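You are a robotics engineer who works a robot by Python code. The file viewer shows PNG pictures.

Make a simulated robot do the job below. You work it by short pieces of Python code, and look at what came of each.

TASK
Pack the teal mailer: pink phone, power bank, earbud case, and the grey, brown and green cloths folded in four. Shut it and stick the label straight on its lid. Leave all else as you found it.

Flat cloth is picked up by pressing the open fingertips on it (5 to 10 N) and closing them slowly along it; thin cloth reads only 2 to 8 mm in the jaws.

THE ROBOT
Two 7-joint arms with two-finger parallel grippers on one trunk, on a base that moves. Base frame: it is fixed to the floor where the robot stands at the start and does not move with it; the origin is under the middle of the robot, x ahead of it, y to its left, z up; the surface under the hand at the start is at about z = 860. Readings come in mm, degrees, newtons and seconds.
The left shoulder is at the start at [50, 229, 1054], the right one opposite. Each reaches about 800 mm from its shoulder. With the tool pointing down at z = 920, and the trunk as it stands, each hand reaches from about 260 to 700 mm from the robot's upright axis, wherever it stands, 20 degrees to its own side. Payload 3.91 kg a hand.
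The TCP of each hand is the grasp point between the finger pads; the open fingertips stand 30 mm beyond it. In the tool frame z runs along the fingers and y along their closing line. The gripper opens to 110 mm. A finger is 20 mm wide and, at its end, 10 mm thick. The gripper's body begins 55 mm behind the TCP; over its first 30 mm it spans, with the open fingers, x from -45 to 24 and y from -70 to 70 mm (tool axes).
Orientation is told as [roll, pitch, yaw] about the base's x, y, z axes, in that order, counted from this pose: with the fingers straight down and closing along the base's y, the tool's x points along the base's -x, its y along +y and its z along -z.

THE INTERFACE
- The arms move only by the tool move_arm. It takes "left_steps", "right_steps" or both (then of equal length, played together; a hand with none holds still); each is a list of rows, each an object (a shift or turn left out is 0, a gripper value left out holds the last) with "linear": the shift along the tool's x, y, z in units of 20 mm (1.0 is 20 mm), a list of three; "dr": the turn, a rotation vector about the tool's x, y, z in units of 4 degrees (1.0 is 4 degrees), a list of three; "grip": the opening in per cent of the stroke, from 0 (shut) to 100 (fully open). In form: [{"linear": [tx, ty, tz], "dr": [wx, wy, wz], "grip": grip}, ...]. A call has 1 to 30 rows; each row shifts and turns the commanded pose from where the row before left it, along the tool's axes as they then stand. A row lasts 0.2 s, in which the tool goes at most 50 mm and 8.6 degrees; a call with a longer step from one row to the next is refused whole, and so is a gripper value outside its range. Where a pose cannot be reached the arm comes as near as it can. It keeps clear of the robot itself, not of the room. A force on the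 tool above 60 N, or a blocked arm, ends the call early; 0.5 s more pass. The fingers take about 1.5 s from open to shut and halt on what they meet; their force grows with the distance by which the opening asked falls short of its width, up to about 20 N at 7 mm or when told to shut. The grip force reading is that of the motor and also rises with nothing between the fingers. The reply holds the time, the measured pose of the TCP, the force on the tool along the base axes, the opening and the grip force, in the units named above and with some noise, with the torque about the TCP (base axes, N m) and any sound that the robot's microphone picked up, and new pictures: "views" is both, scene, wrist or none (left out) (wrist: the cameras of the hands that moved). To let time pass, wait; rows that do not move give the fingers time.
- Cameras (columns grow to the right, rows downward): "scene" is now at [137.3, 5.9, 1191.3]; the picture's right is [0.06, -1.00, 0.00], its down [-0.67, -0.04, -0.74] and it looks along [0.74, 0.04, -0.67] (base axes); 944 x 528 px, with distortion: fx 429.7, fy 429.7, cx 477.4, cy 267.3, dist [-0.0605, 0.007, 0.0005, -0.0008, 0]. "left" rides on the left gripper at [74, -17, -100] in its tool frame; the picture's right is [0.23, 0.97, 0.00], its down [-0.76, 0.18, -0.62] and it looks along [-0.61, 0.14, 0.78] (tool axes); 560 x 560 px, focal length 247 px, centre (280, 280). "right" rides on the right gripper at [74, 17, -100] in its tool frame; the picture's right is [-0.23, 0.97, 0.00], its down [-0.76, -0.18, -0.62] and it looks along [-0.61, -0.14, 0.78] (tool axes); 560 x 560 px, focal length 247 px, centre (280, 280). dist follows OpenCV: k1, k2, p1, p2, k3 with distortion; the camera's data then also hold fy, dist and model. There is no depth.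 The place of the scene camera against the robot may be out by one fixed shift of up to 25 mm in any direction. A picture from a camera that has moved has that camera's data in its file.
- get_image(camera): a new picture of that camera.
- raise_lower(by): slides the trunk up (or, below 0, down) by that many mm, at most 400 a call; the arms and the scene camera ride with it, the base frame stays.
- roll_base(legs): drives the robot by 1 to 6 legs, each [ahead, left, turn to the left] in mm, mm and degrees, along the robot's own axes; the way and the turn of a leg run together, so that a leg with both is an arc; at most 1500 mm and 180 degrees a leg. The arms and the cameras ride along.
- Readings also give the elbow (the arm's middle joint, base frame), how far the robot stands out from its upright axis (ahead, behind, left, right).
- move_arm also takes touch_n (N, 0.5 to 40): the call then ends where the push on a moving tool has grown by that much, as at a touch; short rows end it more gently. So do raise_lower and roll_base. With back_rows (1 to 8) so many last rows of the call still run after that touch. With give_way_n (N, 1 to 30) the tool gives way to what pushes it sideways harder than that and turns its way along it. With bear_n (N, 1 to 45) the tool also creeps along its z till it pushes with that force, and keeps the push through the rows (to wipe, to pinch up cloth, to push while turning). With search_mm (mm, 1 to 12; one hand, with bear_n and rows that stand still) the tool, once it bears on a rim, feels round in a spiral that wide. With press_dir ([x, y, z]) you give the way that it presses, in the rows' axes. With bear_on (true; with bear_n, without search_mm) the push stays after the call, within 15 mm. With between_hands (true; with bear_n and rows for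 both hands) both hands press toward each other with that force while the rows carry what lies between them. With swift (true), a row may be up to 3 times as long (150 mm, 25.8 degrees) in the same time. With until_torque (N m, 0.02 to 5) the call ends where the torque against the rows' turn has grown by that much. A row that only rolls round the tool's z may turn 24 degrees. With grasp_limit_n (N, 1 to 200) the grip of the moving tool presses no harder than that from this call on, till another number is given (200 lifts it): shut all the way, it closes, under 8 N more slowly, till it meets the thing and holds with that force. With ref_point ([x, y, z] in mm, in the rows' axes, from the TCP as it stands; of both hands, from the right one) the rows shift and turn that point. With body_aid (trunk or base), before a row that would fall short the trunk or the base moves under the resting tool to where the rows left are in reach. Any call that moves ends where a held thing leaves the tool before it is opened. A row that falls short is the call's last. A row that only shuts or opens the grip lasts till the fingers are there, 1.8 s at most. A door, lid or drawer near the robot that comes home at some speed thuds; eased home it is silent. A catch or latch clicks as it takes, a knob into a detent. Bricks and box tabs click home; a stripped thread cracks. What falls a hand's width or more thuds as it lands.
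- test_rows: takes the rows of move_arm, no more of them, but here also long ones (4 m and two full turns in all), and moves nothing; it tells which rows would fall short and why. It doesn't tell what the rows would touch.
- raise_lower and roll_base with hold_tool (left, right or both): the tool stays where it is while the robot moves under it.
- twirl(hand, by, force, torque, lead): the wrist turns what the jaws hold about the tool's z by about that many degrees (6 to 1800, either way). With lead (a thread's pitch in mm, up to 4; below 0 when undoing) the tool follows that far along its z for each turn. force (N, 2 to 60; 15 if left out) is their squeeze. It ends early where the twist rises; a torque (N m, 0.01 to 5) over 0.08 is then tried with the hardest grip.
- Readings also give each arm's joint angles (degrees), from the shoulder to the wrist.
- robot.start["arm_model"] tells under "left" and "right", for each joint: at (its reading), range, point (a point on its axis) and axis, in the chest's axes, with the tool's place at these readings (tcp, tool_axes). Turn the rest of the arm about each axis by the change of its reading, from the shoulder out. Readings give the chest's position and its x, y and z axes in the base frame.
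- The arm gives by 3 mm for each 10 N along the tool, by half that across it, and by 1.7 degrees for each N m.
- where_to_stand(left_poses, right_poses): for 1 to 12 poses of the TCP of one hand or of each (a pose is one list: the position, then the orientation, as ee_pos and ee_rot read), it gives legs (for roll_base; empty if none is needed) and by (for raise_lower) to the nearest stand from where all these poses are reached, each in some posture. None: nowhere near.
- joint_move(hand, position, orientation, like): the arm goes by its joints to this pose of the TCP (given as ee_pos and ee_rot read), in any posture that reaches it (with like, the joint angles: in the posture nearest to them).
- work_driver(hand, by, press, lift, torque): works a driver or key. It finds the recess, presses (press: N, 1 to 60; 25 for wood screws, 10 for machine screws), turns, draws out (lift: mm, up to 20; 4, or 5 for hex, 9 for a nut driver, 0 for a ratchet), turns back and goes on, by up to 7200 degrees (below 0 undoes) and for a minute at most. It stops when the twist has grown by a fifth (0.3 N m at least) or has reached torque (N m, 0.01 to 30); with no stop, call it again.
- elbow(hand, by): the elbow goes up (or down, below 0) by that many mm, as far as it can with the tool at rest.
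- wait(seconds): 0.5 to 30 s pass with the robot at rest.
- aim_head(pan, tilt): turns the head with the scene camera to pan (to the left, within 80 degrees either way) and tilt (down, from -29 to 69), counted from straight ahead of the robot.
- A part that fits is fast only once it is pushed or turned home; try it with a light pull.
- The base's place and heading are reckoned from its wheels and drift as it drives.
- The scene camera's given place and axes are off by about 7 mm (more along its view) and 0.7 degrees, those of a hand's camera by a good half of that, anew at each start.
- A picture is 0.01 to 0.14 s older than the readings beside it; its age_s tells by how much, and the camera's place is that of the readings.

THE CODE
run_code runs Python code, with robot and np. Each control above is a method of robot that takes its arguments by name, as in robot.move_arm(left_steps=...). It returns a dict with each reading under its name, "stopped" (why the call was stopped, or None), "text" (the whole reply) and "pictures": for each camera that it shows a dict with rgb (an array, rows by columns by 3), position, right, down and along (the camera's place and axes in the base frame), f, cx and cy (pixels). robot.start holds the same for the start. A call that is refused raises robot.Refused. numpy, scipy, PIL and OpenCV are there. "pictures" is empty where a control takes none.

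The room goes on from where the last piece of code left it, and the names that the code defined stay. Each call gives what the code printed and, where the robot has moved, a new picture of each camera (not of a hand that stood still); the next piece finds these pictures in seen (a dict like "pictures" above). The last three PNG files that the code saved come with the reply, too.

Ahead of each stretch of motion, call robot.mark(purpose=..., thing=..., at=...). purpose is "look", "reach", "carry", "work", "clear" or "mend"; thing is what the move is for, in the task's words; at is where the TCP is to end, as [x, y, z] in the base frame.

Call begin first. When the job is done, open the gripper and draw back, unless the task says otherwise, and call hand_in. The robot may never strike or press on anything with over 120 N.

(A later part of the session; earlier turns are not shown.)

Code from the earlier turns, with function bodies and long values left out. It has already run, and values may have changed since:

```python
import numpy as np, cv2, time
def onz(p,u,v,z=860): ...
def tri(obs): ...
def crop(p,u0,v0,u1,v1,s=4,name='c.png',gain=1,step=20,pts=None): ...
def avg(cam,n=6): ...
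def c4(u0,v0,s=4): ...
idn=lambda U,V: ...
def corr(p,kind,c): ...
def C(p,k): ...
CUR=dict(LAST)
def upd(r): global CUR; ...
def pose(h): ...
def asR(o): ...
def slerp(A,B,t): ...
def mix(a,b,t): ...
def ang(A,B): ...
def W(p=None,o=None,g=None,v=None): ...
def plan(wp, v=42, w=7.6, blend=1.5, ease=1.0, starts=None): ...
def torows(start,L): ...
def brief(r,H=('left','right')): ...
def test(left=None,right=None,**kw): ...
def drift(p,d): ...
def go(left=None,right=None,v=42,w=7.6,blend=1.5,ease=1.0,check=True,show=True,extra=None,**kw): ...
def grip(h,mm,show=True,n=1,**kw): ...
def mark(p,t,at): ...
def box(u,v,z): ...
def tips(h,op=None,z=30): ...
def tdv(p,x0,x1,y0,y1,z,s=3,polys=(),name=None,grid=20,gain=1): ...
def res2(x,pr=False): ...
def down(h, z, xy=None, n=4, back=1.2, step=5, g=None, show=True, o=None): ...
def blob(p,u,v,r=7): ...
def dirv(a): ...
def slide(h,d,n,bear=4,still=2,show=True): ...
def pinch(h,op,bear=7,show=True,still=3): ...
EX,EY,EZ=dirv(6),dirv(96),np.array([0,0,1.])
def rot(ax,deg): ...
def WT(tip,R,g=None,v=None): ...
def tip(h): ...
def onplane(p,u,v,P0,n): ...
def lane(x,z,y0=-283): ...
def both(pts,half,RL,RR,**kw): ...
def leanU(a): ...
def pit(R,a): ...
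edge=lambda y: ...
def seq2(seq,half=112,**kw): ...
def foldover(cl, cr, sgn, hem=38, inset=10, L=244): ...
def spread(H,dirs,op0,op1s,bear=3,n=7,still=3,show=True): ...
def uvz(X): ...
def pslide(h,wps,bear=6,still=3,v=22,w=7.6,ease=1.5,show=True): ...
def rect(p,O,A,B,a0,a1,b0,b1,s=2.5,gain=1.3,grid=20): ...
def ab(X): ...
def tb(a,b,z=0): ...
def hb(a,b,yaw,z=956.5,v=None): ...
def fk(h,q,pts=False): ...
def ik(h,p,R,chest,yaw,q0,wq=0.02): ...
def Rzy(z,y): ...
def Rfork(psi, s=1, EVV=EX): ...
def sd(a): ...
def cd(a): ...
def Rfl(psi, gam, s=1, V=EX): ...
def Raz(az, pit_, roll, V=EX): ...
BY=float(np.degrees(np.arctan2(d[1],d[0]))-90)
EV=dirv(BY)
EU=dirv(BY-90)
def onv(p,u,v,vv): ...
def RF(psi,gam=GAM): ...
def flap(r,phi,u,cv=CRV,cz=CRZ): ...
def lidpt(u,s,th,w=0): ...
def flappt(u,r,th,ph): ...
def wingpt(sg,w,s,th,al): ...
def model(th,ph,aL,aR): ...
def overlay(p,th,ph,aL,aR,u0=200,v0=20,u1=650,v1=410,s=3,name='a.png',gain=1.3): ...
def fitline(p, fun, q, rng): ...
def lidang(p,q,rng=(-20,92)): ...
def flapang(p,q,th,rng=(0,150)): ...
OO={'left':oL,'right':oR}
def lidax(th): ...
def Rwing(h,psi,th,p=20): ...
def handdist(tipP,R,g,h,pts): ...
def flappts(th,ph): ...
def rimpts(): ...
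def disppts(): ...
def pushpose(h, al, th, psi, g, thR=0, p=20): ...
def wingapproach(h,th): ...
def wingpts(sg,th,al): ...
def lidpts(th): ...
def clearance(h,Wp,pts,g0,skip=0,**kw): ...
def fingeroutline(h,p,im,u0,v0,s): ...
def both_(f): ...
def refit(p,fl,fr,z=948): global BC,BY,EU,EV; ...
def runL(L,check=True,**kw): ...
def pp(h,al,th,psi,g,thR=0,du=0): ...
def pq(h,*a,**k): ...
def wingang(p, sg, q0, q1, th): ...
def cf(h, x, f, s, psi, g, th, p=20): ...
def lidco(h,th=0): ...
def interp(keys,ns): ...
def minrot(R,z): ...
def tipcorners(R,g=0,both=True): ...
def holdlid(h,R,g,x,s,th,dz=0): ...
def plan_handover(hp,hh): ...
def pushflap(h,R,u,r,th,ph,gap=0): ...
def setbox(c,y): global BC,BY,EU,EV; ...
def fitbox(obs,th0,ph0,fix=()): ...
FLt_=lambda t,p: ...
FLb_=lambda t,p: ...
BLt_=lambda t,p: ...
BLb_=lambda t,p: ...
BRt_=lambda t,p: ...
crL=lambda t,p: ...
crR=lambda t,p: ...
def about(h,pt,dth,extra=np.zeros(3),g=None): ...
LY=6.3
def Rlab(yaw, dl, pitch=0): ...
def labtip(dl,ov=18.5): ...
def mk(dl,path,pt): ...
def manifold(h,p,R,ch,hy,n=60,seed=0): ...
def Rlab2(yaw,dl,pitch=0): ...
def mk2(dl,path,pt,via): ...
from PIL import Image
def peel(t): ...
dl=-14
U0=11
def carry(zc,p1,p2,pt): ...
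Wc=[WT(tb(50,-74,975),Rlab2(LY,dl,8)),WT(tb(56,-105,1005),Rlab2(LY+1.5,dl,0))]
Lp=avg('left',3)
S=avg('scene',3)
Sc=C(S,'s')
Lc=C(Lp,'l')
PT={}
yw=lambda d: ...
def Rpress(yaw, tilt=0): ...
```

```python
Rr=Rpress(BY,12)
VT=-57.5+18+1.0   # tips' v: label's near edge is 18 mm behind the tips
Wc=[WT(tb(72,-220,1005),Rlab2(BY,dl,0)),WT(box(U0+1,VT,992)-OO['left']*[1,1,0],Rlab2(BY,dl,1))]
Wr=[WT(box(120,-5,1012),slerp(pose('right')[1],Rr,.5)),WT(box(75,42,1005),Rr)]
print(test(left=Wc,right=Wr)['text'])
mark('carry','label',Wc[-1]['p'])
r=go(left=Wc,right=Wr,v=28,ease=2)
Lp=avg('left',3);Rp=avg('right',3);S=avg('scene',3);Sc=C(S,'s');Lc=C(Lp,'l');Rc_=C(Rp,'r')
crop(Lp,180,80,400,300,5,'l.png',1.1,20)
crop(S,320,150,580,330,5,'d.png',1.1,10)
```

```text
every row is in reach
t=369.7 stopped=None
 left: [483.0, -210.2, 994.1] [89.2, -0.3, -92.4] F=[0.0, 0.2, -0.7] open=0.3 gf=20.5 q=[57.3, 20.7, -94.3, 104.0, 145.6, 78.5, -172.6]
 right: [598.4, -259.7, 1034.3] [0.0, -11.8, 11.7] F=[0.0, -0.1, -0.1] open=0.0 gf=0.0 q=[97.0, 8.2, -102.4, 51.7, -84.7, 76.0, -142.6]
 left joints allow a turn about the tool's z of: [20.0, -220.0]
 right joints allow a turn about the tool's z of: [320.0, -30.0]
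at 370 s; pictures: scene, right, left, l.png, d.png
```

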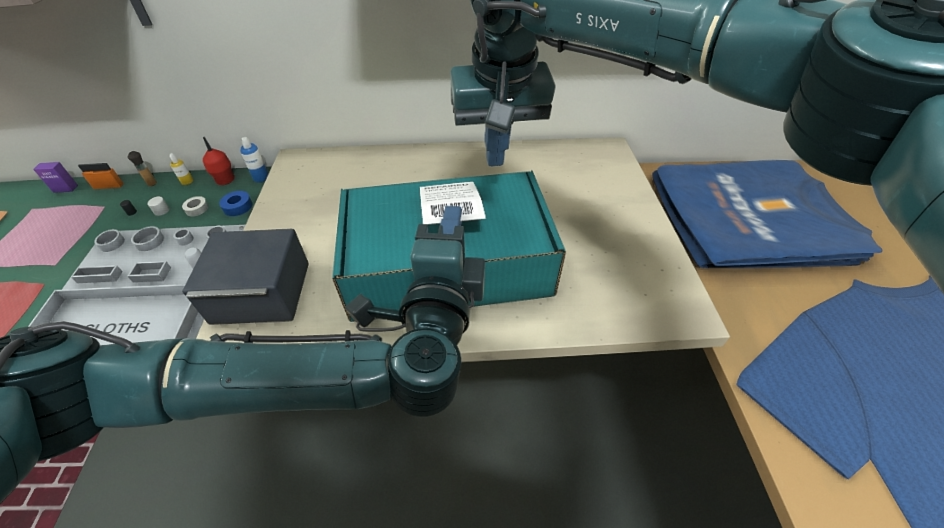

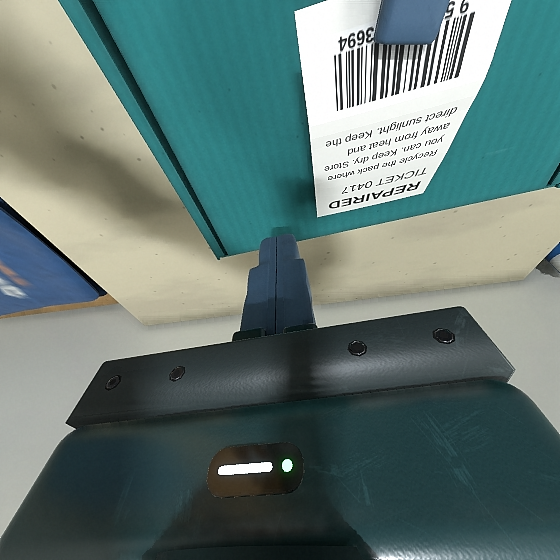

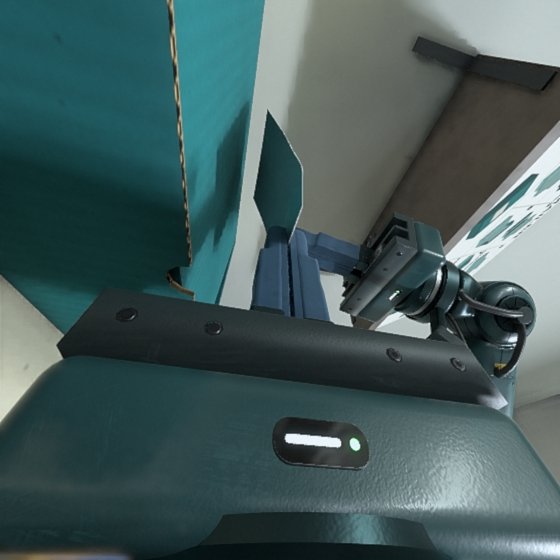

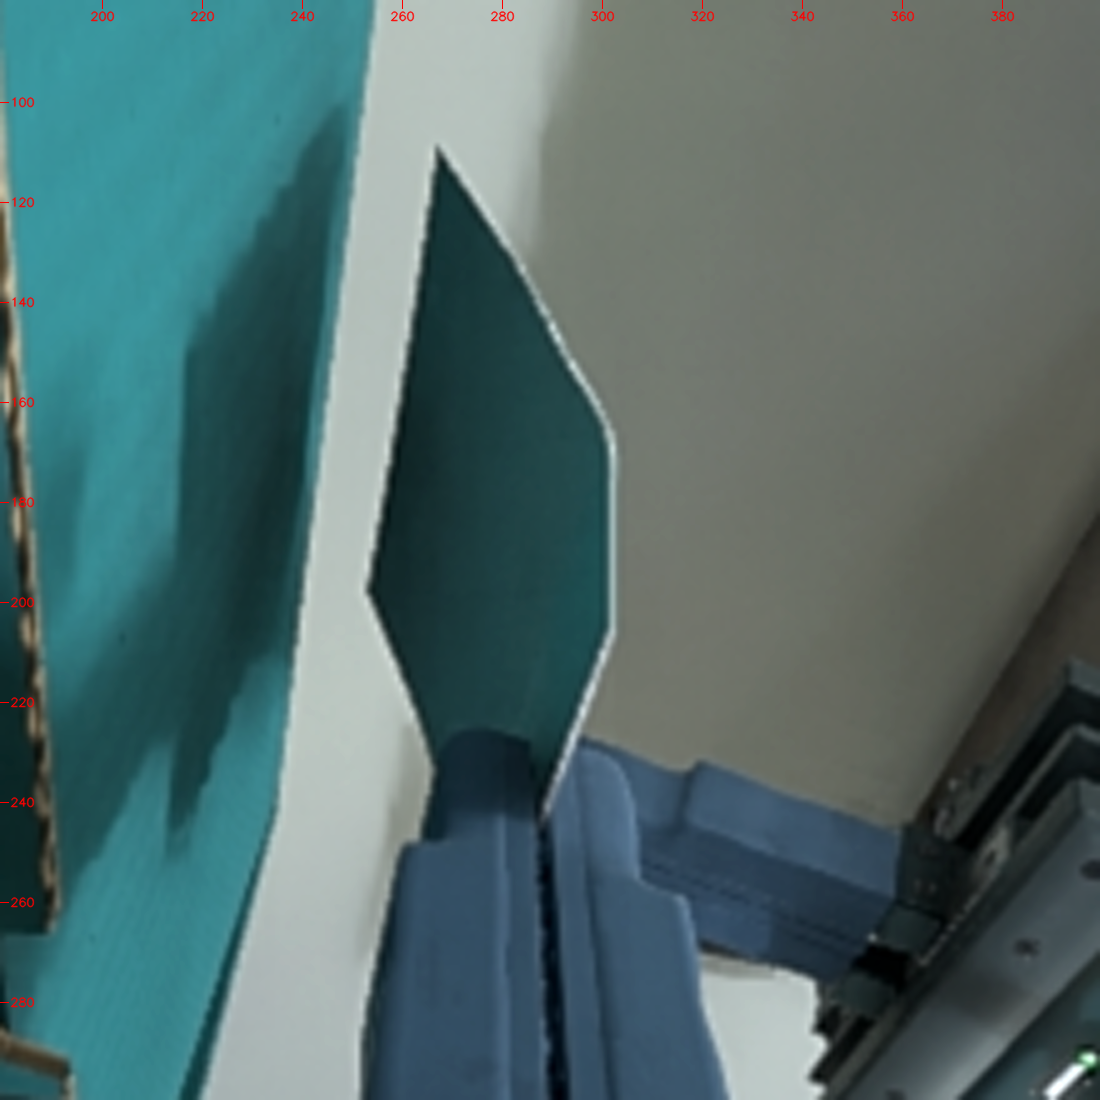

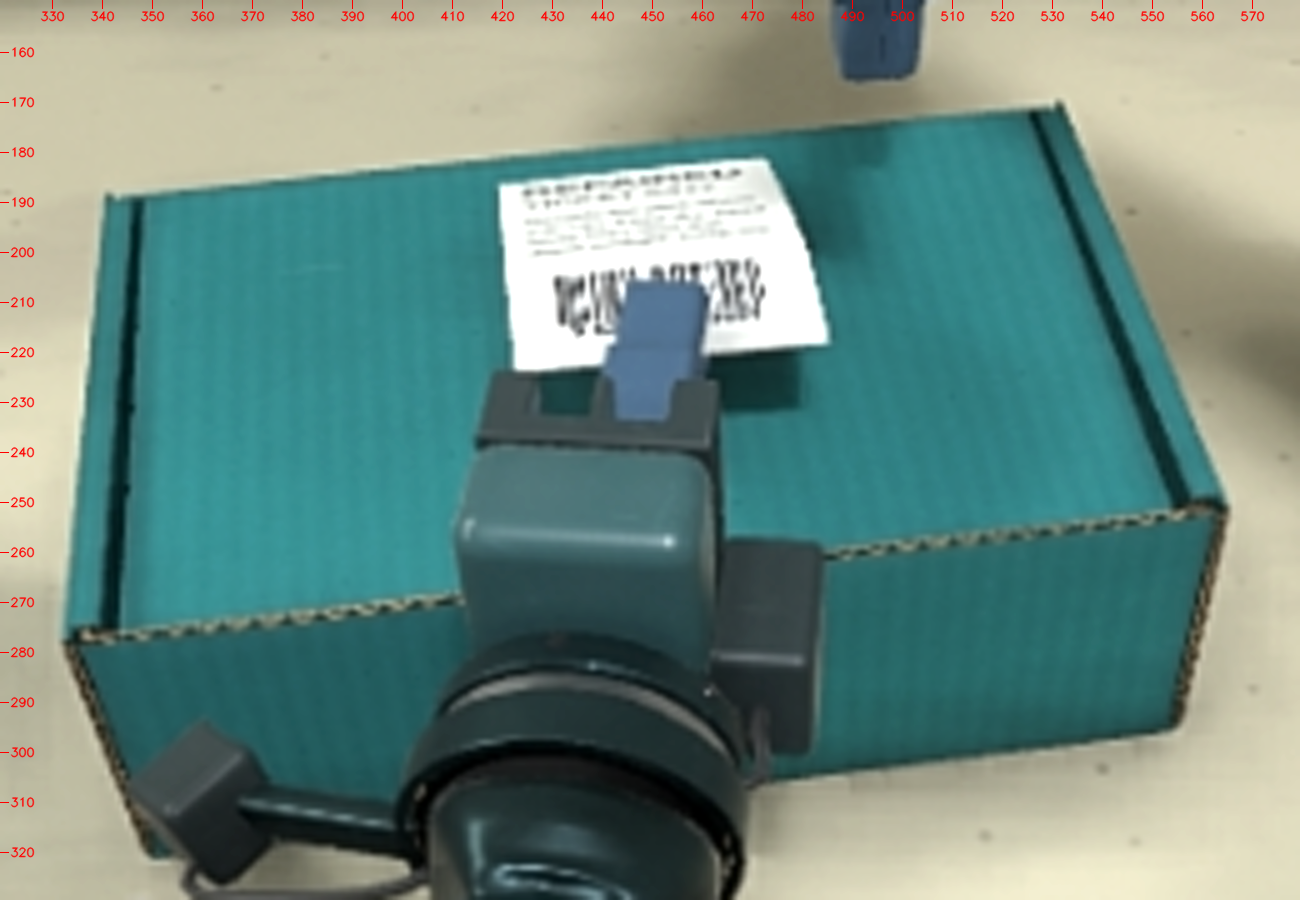

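```python
refit(Sc,(332.4,276.7),(565.2,250.0),z=950)
obs={'FL':[(Sc,419.3,186.0),(Lc,267,108.5),(Rc_,420,212)],'FR':[(Sc,473.0,180.7),(Lc,253,197.8),(Rc_,317.5,216.5)],'NL':[(Sc,422,224),(Lc,302.3,207)],'NR':[(Sc,485.7,218),(Rc_,294.5,10.5)]}
crop(Rp,200,0,560,300,3.5,'r.png',1.0,20)
for k,o in obs.items():
    X,e=tri(o);PT[k]=X;print(k,uvz(X),e)
print(yw(PT['FL']-PT['NL'])-BY,yw(PT['FR']-PT['NR'])-BY,yw(PT['FL']-PT['FR'])-90-BY,yw(PT['NL']-PT['NR'])-90-BY)
print(uvz(tip('left')+OO['left']))
print(uvz(onz(Sc,347,189,951)),uvz(onz(Sc,526,171.5,951)))
```

```text
box 11.61 [ 549.6 -193.5    0. ] 287.9
FL [-26.6  63.2 964.5] [5.8, 2.8, 5.1]
FR [ 47.5  52.5 966.4] [0.3, 0.1, 0.4]
NL [-30.1 -57.6 992.5] [0.6, 0.6]
NR [ 47.1 -54.7 989.2] [0.4, 0.4]
-1.6432436824810015 -0.1754502532868436 -8.259405972235996 2.1807186784958645
[ 11.5 -39.3 991.4]
[-134.3   82.6  951. ] [133.4  83.8 951. ]
at 370 s; pictures: r.png
```

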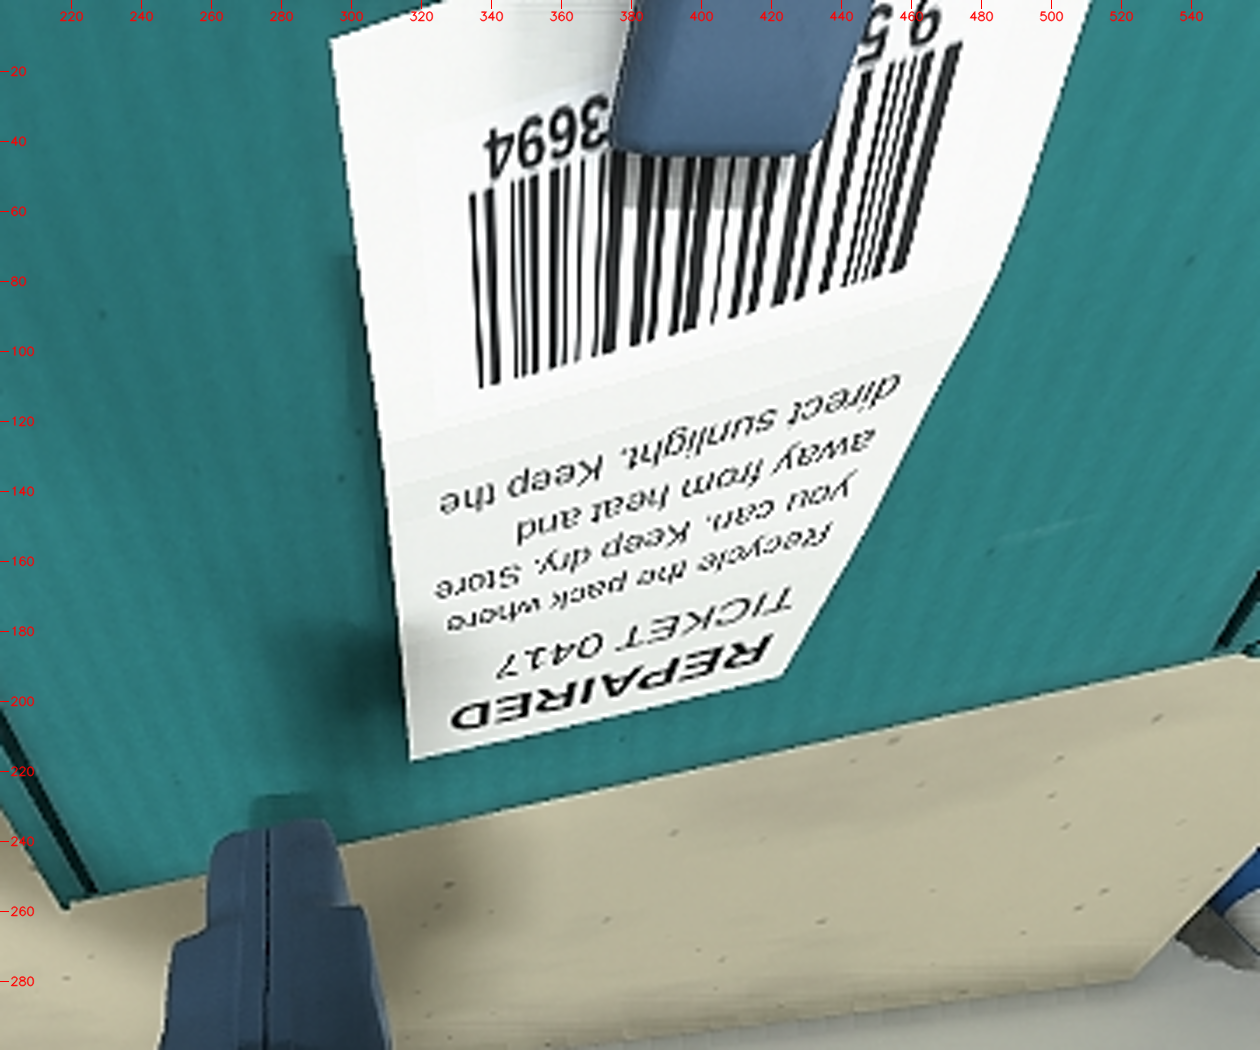

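```python
obs['FL'][2]=(Rc_,423,192.4);obs['FR'][2]=(Rc_,316.8,216.7);obs['NR'][1]=(Rc_,293.6,10.3)
for k,o in obs.items():
    X,e=tri(o);PT[k]=X;print(k,uvz(X),e)
zf=(PT['FL'][2]+PT['FR'][2])/2
A,B=onz(Rc_,423,192.4,zf),onz(Rc_,316.8,216.7,zf);print('label far edge',yw(A-B)-90-BY,np.linalg.norm(A-B))
A,B=onz(Rc_,546.5,186.5,951),onz(Rc_,227,255,951);print('lid back edge',yw(A-B)-90-BY,uvz(A),uvz(B))
A,B=onz(Rc_,316.8,216.7,zf),onz(Rc_,293.6,10.3,992);print('label right edge',yw(A-B)-BY,uvz(A),uvz(B))
A,B=onz(Rc_,227,254,951),onz(Rc_,200,202,950);print('lid right edge',yw(A-B)-BY)
A,B=onz(Sc,422,224,992),onz(Sc,485.7,218,992);print('near edge scene',yw(A-B)-90-BY,uvz(A),uvz(B))
A,B=onz(Sc,419.3,186,zf),onz(Sc,473,180.7,zf);print('far edge scene',yw(A-B)-90-BY,uvz(A),uvz(B))
```

```text
FL [-27.8  52.7 965.5] [1.5, 0.6, 1.1]
FR [ 47.7  52.7 966.3] [0.5, 0.2, 0.6]
NL [-30.1 -57.6 992.5] [0.6, 0.6]
NR [ 47.3 -54.8 989.2] [0.6, 0.6]
label far edge 0.6520361690178618 74.69160797253569
lid back edge 0.4493814895200501 [-128.9   82.8  951. ] [133.7  84.8 951. ]
label right edge -0.14820150929081954 [ 48.3  52.7 965.9] [ 48.  -55.1 992. ]
lid right edge -0.9982825930677457
near edge scene -0.8833642725919333 [-30.6 -56.5 992. ] [ 46.2 -57.7 992. ]
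far edge scene 0.2823237243966048 [-29.2  52.8 965.9] [ 47.3  53.2 965.9]
at 370 s; pictures: none, as the robot has not moved
```

```python
pl,Rl=pose('left');tl=tip('left')
Rlay=rot(np.cross(EZ,EV),9)@Rl
tlay=tl+3.5*EV;tlay[2]=970
UL=9.5
tr=box(UL,40,972)-OO['right']
Wl=[WT(tl+2.5*EV+[0,0,-12],slerp(Rl,Rlay,.35)),WT(tlay,Rlay)]
Wr=[WT(box(UL+22,41,997),Rr),WT(tr,Rr)]
print(test(left=Wl,right=Wr)['text'])
mark('carry','label',Wl[-1]['p'])
r=go(left=Wl,right=Wr,v=14,w=3,ease=1.5)
Lp=avg('left',3);Rp=avg('right',3);S=avg('scene',3);Sc=C(S,'s');Lc=C(Lp,'l');Rc_=C(Rp,'r')
crop(Lp,160,60,400,320,4.5,'l.png',1.2,20)
crop(S,320,150,580,330,5,'d.png',1.1,10)
```

```text
every row is in reach
t=371.9 stopped=None
 left: [486.4, -209.2, 974.5] [80.5, -2.8, -92.2] F=[0.1, 0.2, -0.6] open=0.3 gf=20.0 q=[59.0, 20.9, -94.1, 104.2, 156.2, 77.0, -172.3]
 right: [584.1, -195.4, 999.2] [0.0, -12.3, 11.7] F=[0.4, 0.2, 0.0] open=0.0 gf=0.0 q=[93.0, -1.9, -103.3, 44.4, -86.4, 73.4, -139.0]
 left joints allow a turn about the tool's z of: [10.0, -200.0]
 right joints allow a turn about the tool's z of: [310.0, -30.0]
at 372 s; pictures: scene, right, left, l.png, d.png
```

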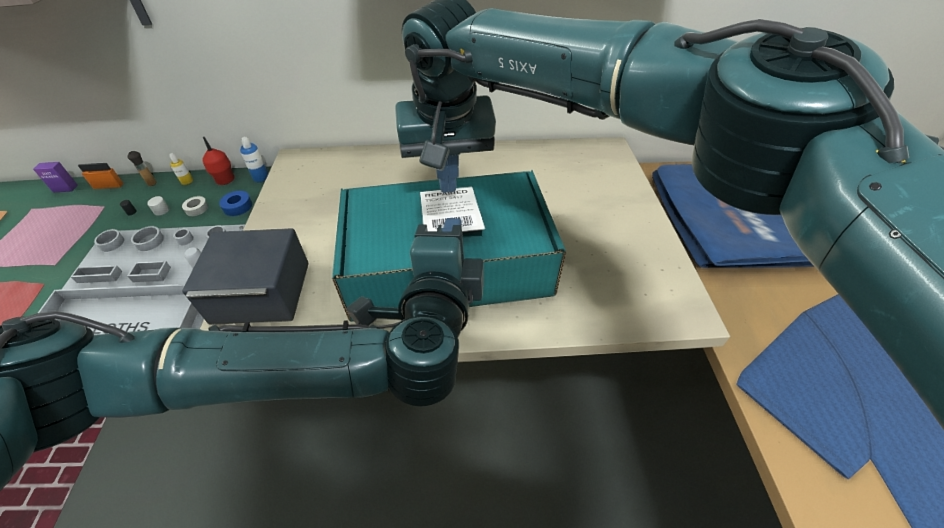

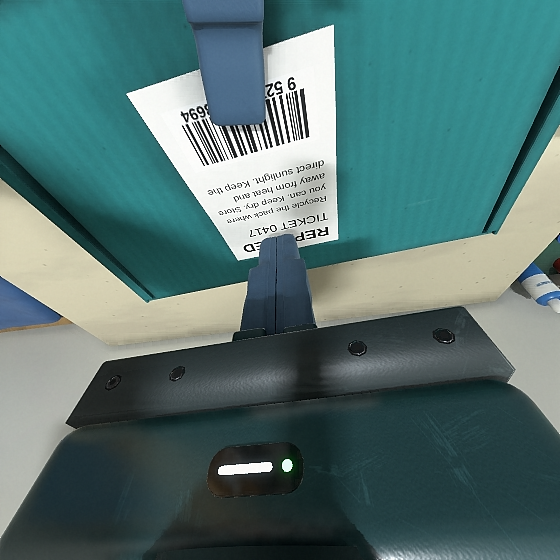

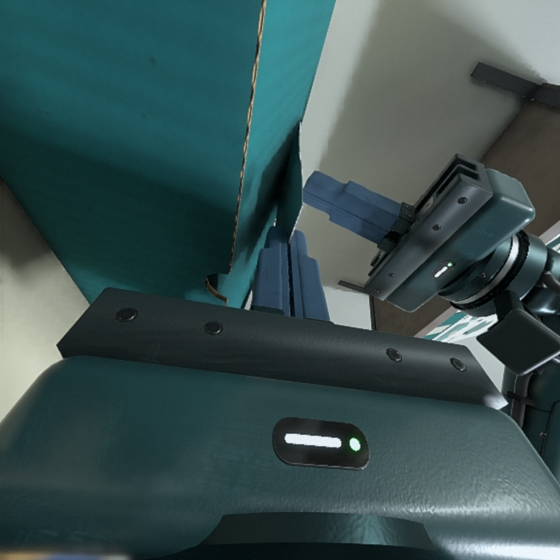

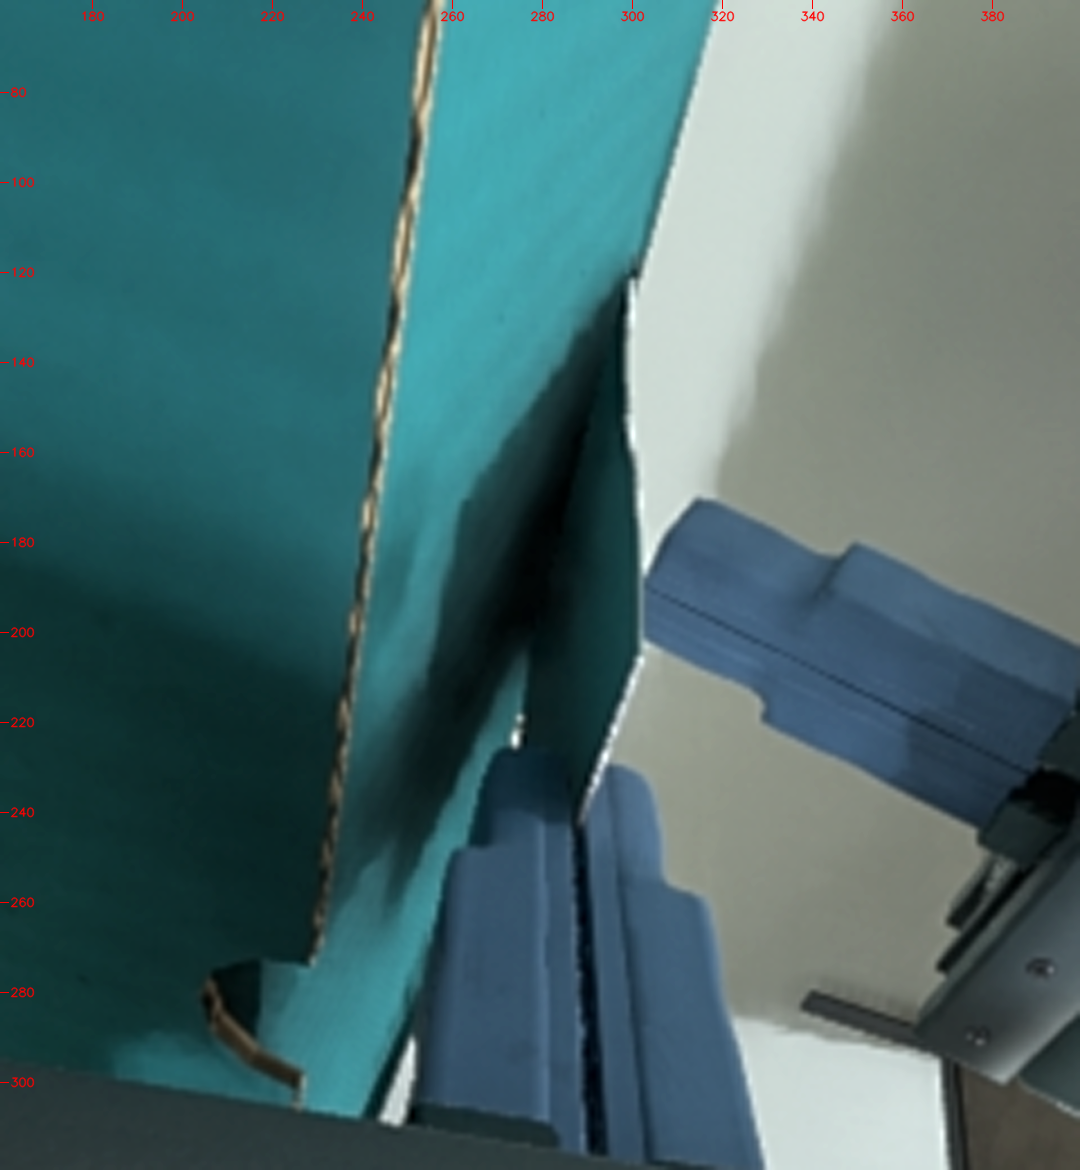

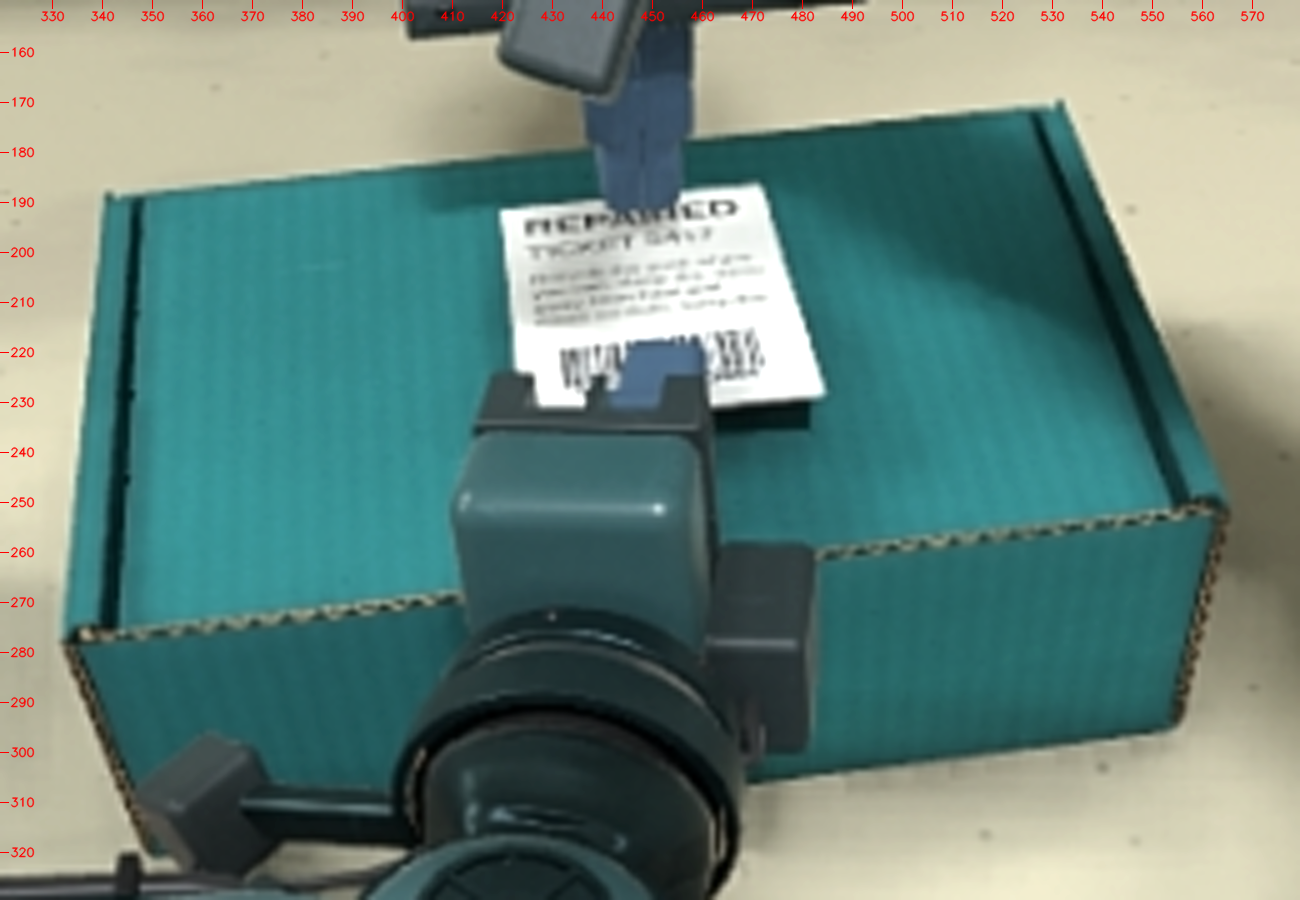

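```python
for k,o in {'FL':[(Sc,419.5,191.3),(Rc_,338,238.5)],'FR':[(Sc,471.8,186),(Rc_,237.5,260.5)],'NR':[(Sc,484.8,228.3),(Rc_,126,93.5)],'NL':[(Lc,302.3,206),(Rc_,334,24.5)]}.items():
    X,e=tri(o);PT[k]=X;print(k,uvz(X),e)
tp=box(UL,49,946)-OO['right']-30*Rr[:,2]
mark('work','label',tp+[0,0,6])
r=down('right',tp[2],xy=tp,n=3,back=0.5,step=4,o=Rr)
print(uvz(tip('right')+OO['right']),CUR['left_force'])
Lp=avg('left',3);Rp=avg('right',3);S=avg('scene',3);Sc=C(S,'s');Lc=C(Lp,'l');Rc_=C(Rp,'r')
crop(Lp,160,60,400,320,4.5,'l.png',1.2,20)
crop(S,320,150,580,330,5,'d.png',1.1,10)
```

```text
FL [-29.4  60.8 949.7] [0.6, 0.6]
FR [ 46.6  60.3 951.1] [0.2, 0.2]
NR [ 46.9 -50.8 968.6] [0.4, 0.4]
NL [-28.5 -51.2 970.7] [0.2, 0.2]
t=375.2 stopped=None
 right: [588.9, -194.5, 981.7] [0.0, -11.9, 11.6] F=[0.5, 0.5, 0.0] open=0.0 gf=0.2 q=[90.8, -3.8, -103.4, 39.9, -86.5, 72.6, -141.4]
 right joints allow a turn about the tool's z of: [310.0, -30.0]
 a touch in row 7; it went on from row 8
[  9.4  45.4 954.3] [0.4, -0.2, -0.6]
at 375 s; pictures: scene, right, l.png, d.png
```

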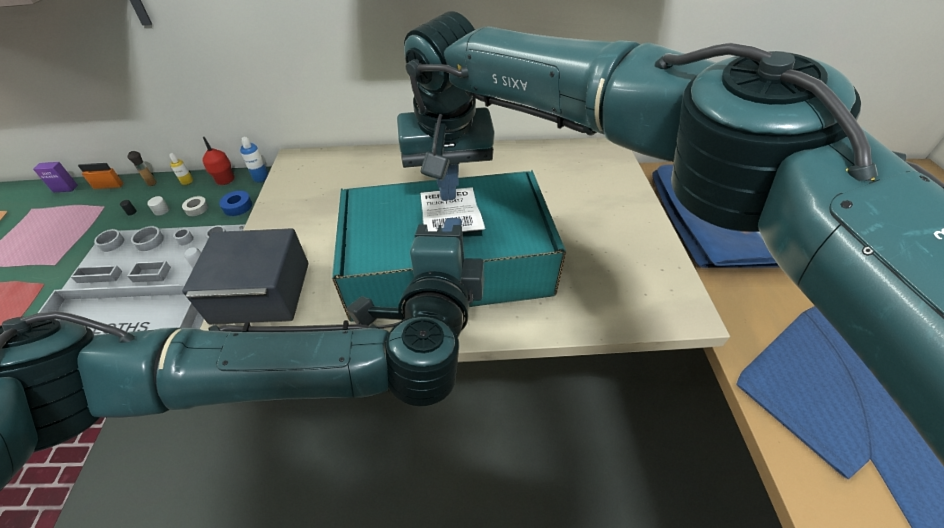

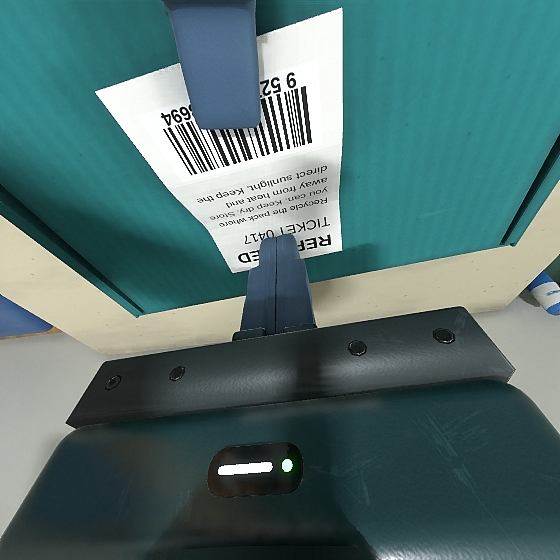

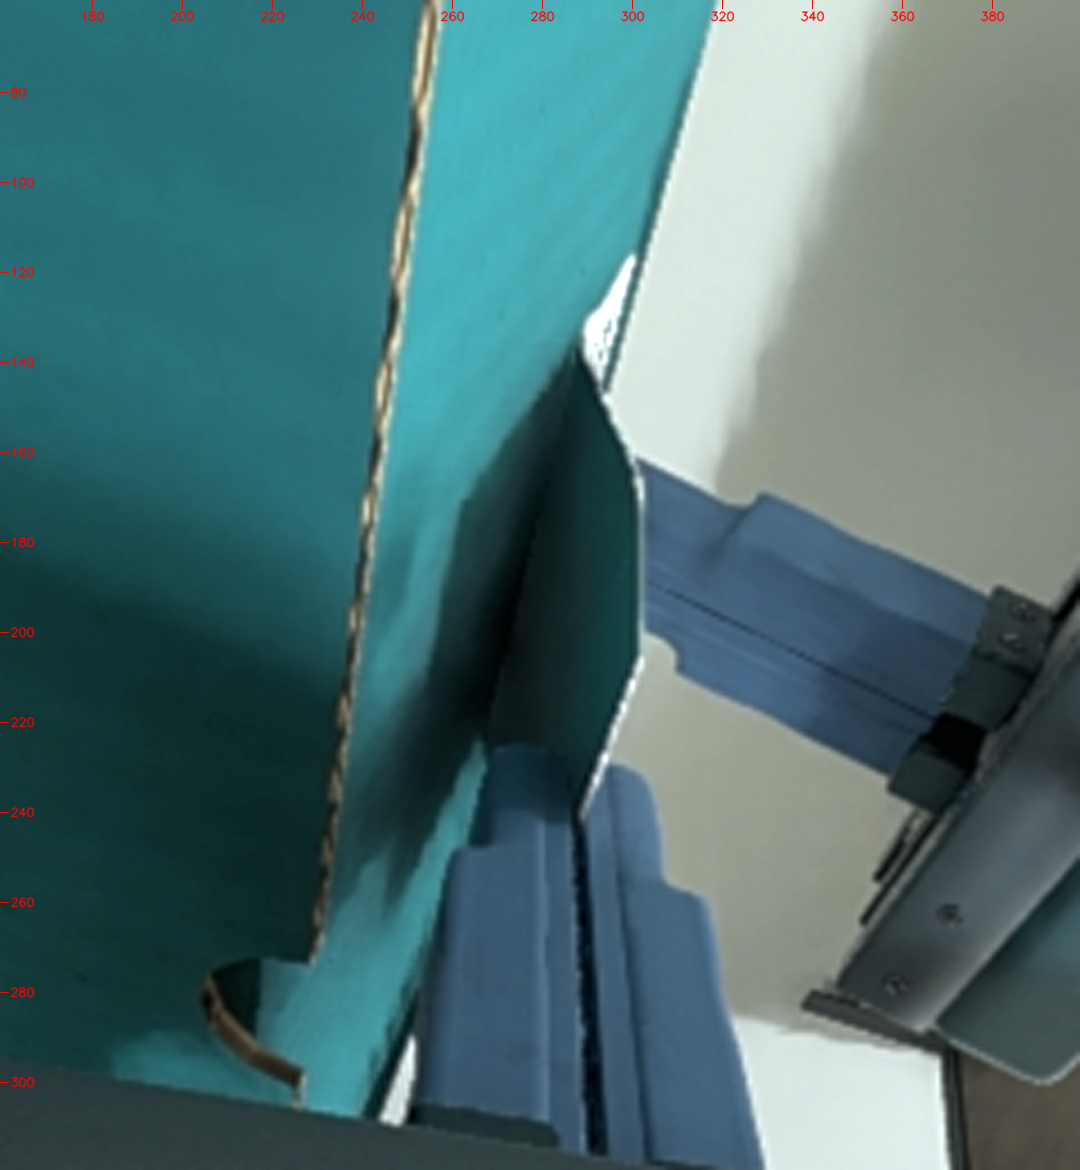

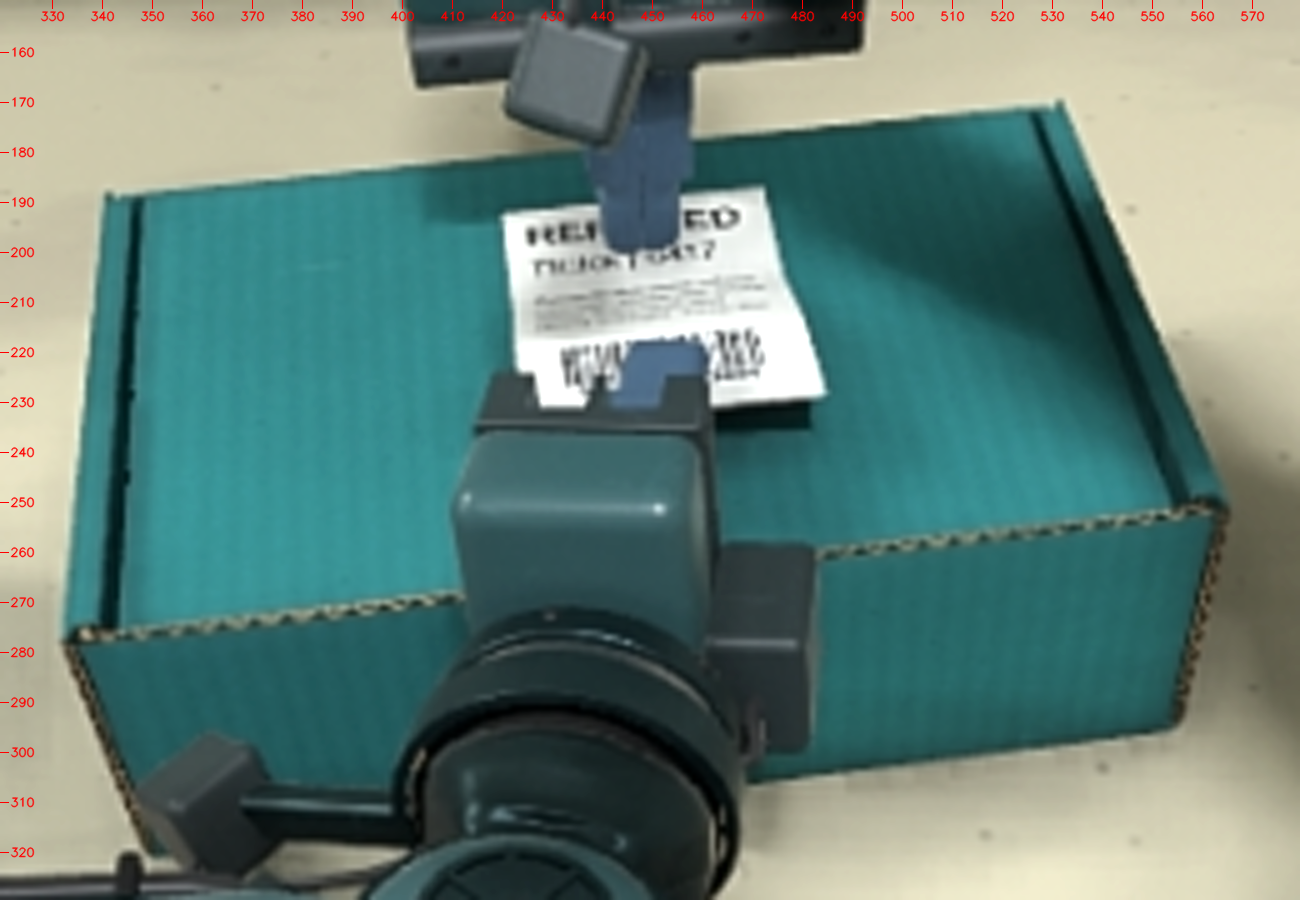

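```python
p,R=pose('right');pd=(R.T@np.array([0,0,-1.])).tolist()
mark('work','label',p)
r=upd(robot.move_arm(right_steps=[{'linear':[0,0,0]}]*5,bear_n=6,press_dir=pd,bear_on=True));brief(r,['right'])
print(uvz(tip('right')+OO['right']))
tl=tip('left');Rl=pose('left')[1]
Wl=[WT(tl-30*EV+[0,0,6],Rl,v=14),WT(tl-75*EV-40*EU+[0,0,22],slerp(Rl,Rlab2(BY,dl,0),.6),g=40)]
print(test(left=Wl)['text'])
mark('clear','label',Wl[-1]['p'])
r=runL({'left':[(pose('left')[0]+[0,0,0.7],Rl,9),(pose('left')[0]+[0,0,1.5],Rl,9)]})
Lp=avg('left',2)
crop(Lp,160,60,400,320,4.5,'l.png',1.2,20)
```

```text
t=376.3 stopped=None
 right: [589.0, -194.4, 980.2] [0.1, -12.0, 11.6] F=[-0.3, 0.1, 6.9] open=0.0 gf=0.1 q=[90.6, -3.8, -103.5, 39.8, -86.6, 72.4, -141.5]
 right joints allow a turn about the tool's z of: [310.0, -30.0]
[  9.3  45.5 952.8]
every row is in reach
t=377.4 stopped=None
 left: [486.4, -209.5, 976.0] [80.5, -2.7, -92.2] F=[1.0, 0.2, -1.1] open=8.6 gf=0.0 q=[59.1, 20.9, -94.0, 104.3, 156.5, 77.2, -172.6]
 left joints allow a turn about the tool's z of: [10.0, -200.0]
at 377 s; pictures: scene, left, l.png
```

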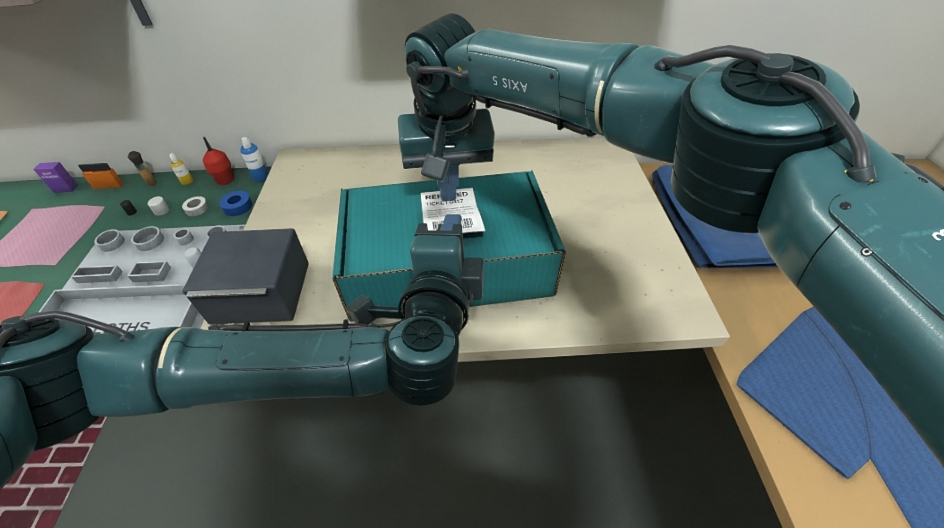

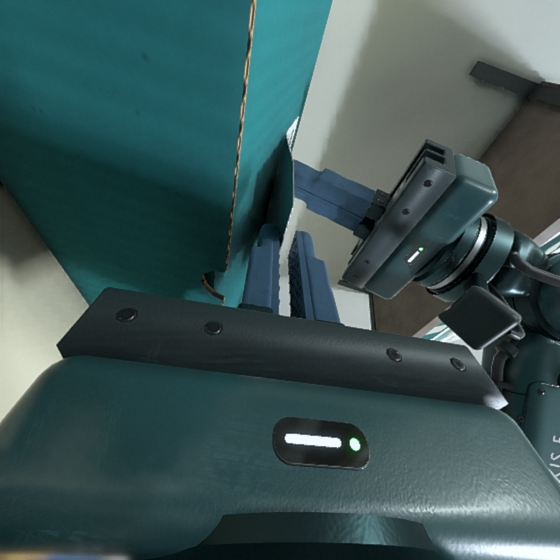

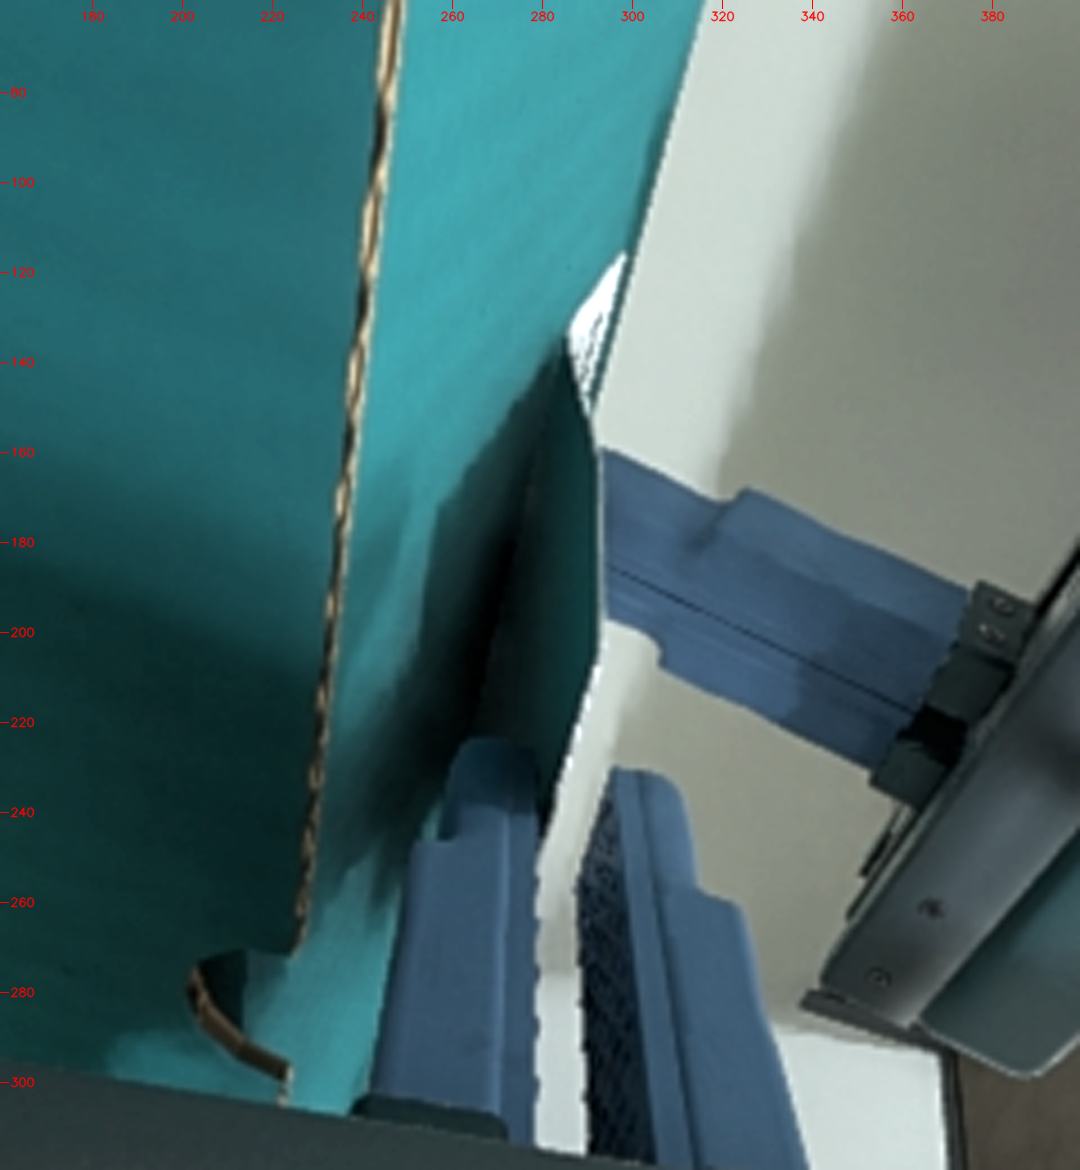

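```python
tl=tip('left');Rl=pose('left')[1]
Wl=[WT(tl-30*EV+[0,0,5],Rl,v=16),WT(box(-15,-105,990),slerp(Rl,Rlab2(BY,dl,0),.4)),WT(box(-150,-135,1010),Rlab2(BY,dl,0),g=70)]
print(test(left=Wl)['text'])
mark('clear','label',Wl[-1]['p'])
r=go(left=Wl,v=30,ease=1.5)
print(CUR['right_force'],CUR['right_ee_pos'])
Rp=avg('right',3);S=avg('scene',3);Sc=C(S,'s');Rc_=C(Rp,'r')
crop(S,320,150,580,330,5,'d.png',1.1,10)
Image.fromarray(Rp['rgb']).resize((1120,1120),Image.LANCZOS).save('r.png')
```

```text
every row is in reach
t=379.9 stopped=None
 left: [356.3, -72.1, 1009.8] [90.0, -0.1, -92.7] F=[0.0, -0.1, -0.6] open=69.9 gf=0.0 q=[59.3, 52.5, -109.5, 135.8, 132.7, 84.5, -165.7]
 left joints allow a turn about the tool's z of: [30.0, -360.0]
[0.1, 0.1, 6.6] [588.9, -194.4, 980.1]
at 380 s; pictures: scene, left, d.png, r.png
```

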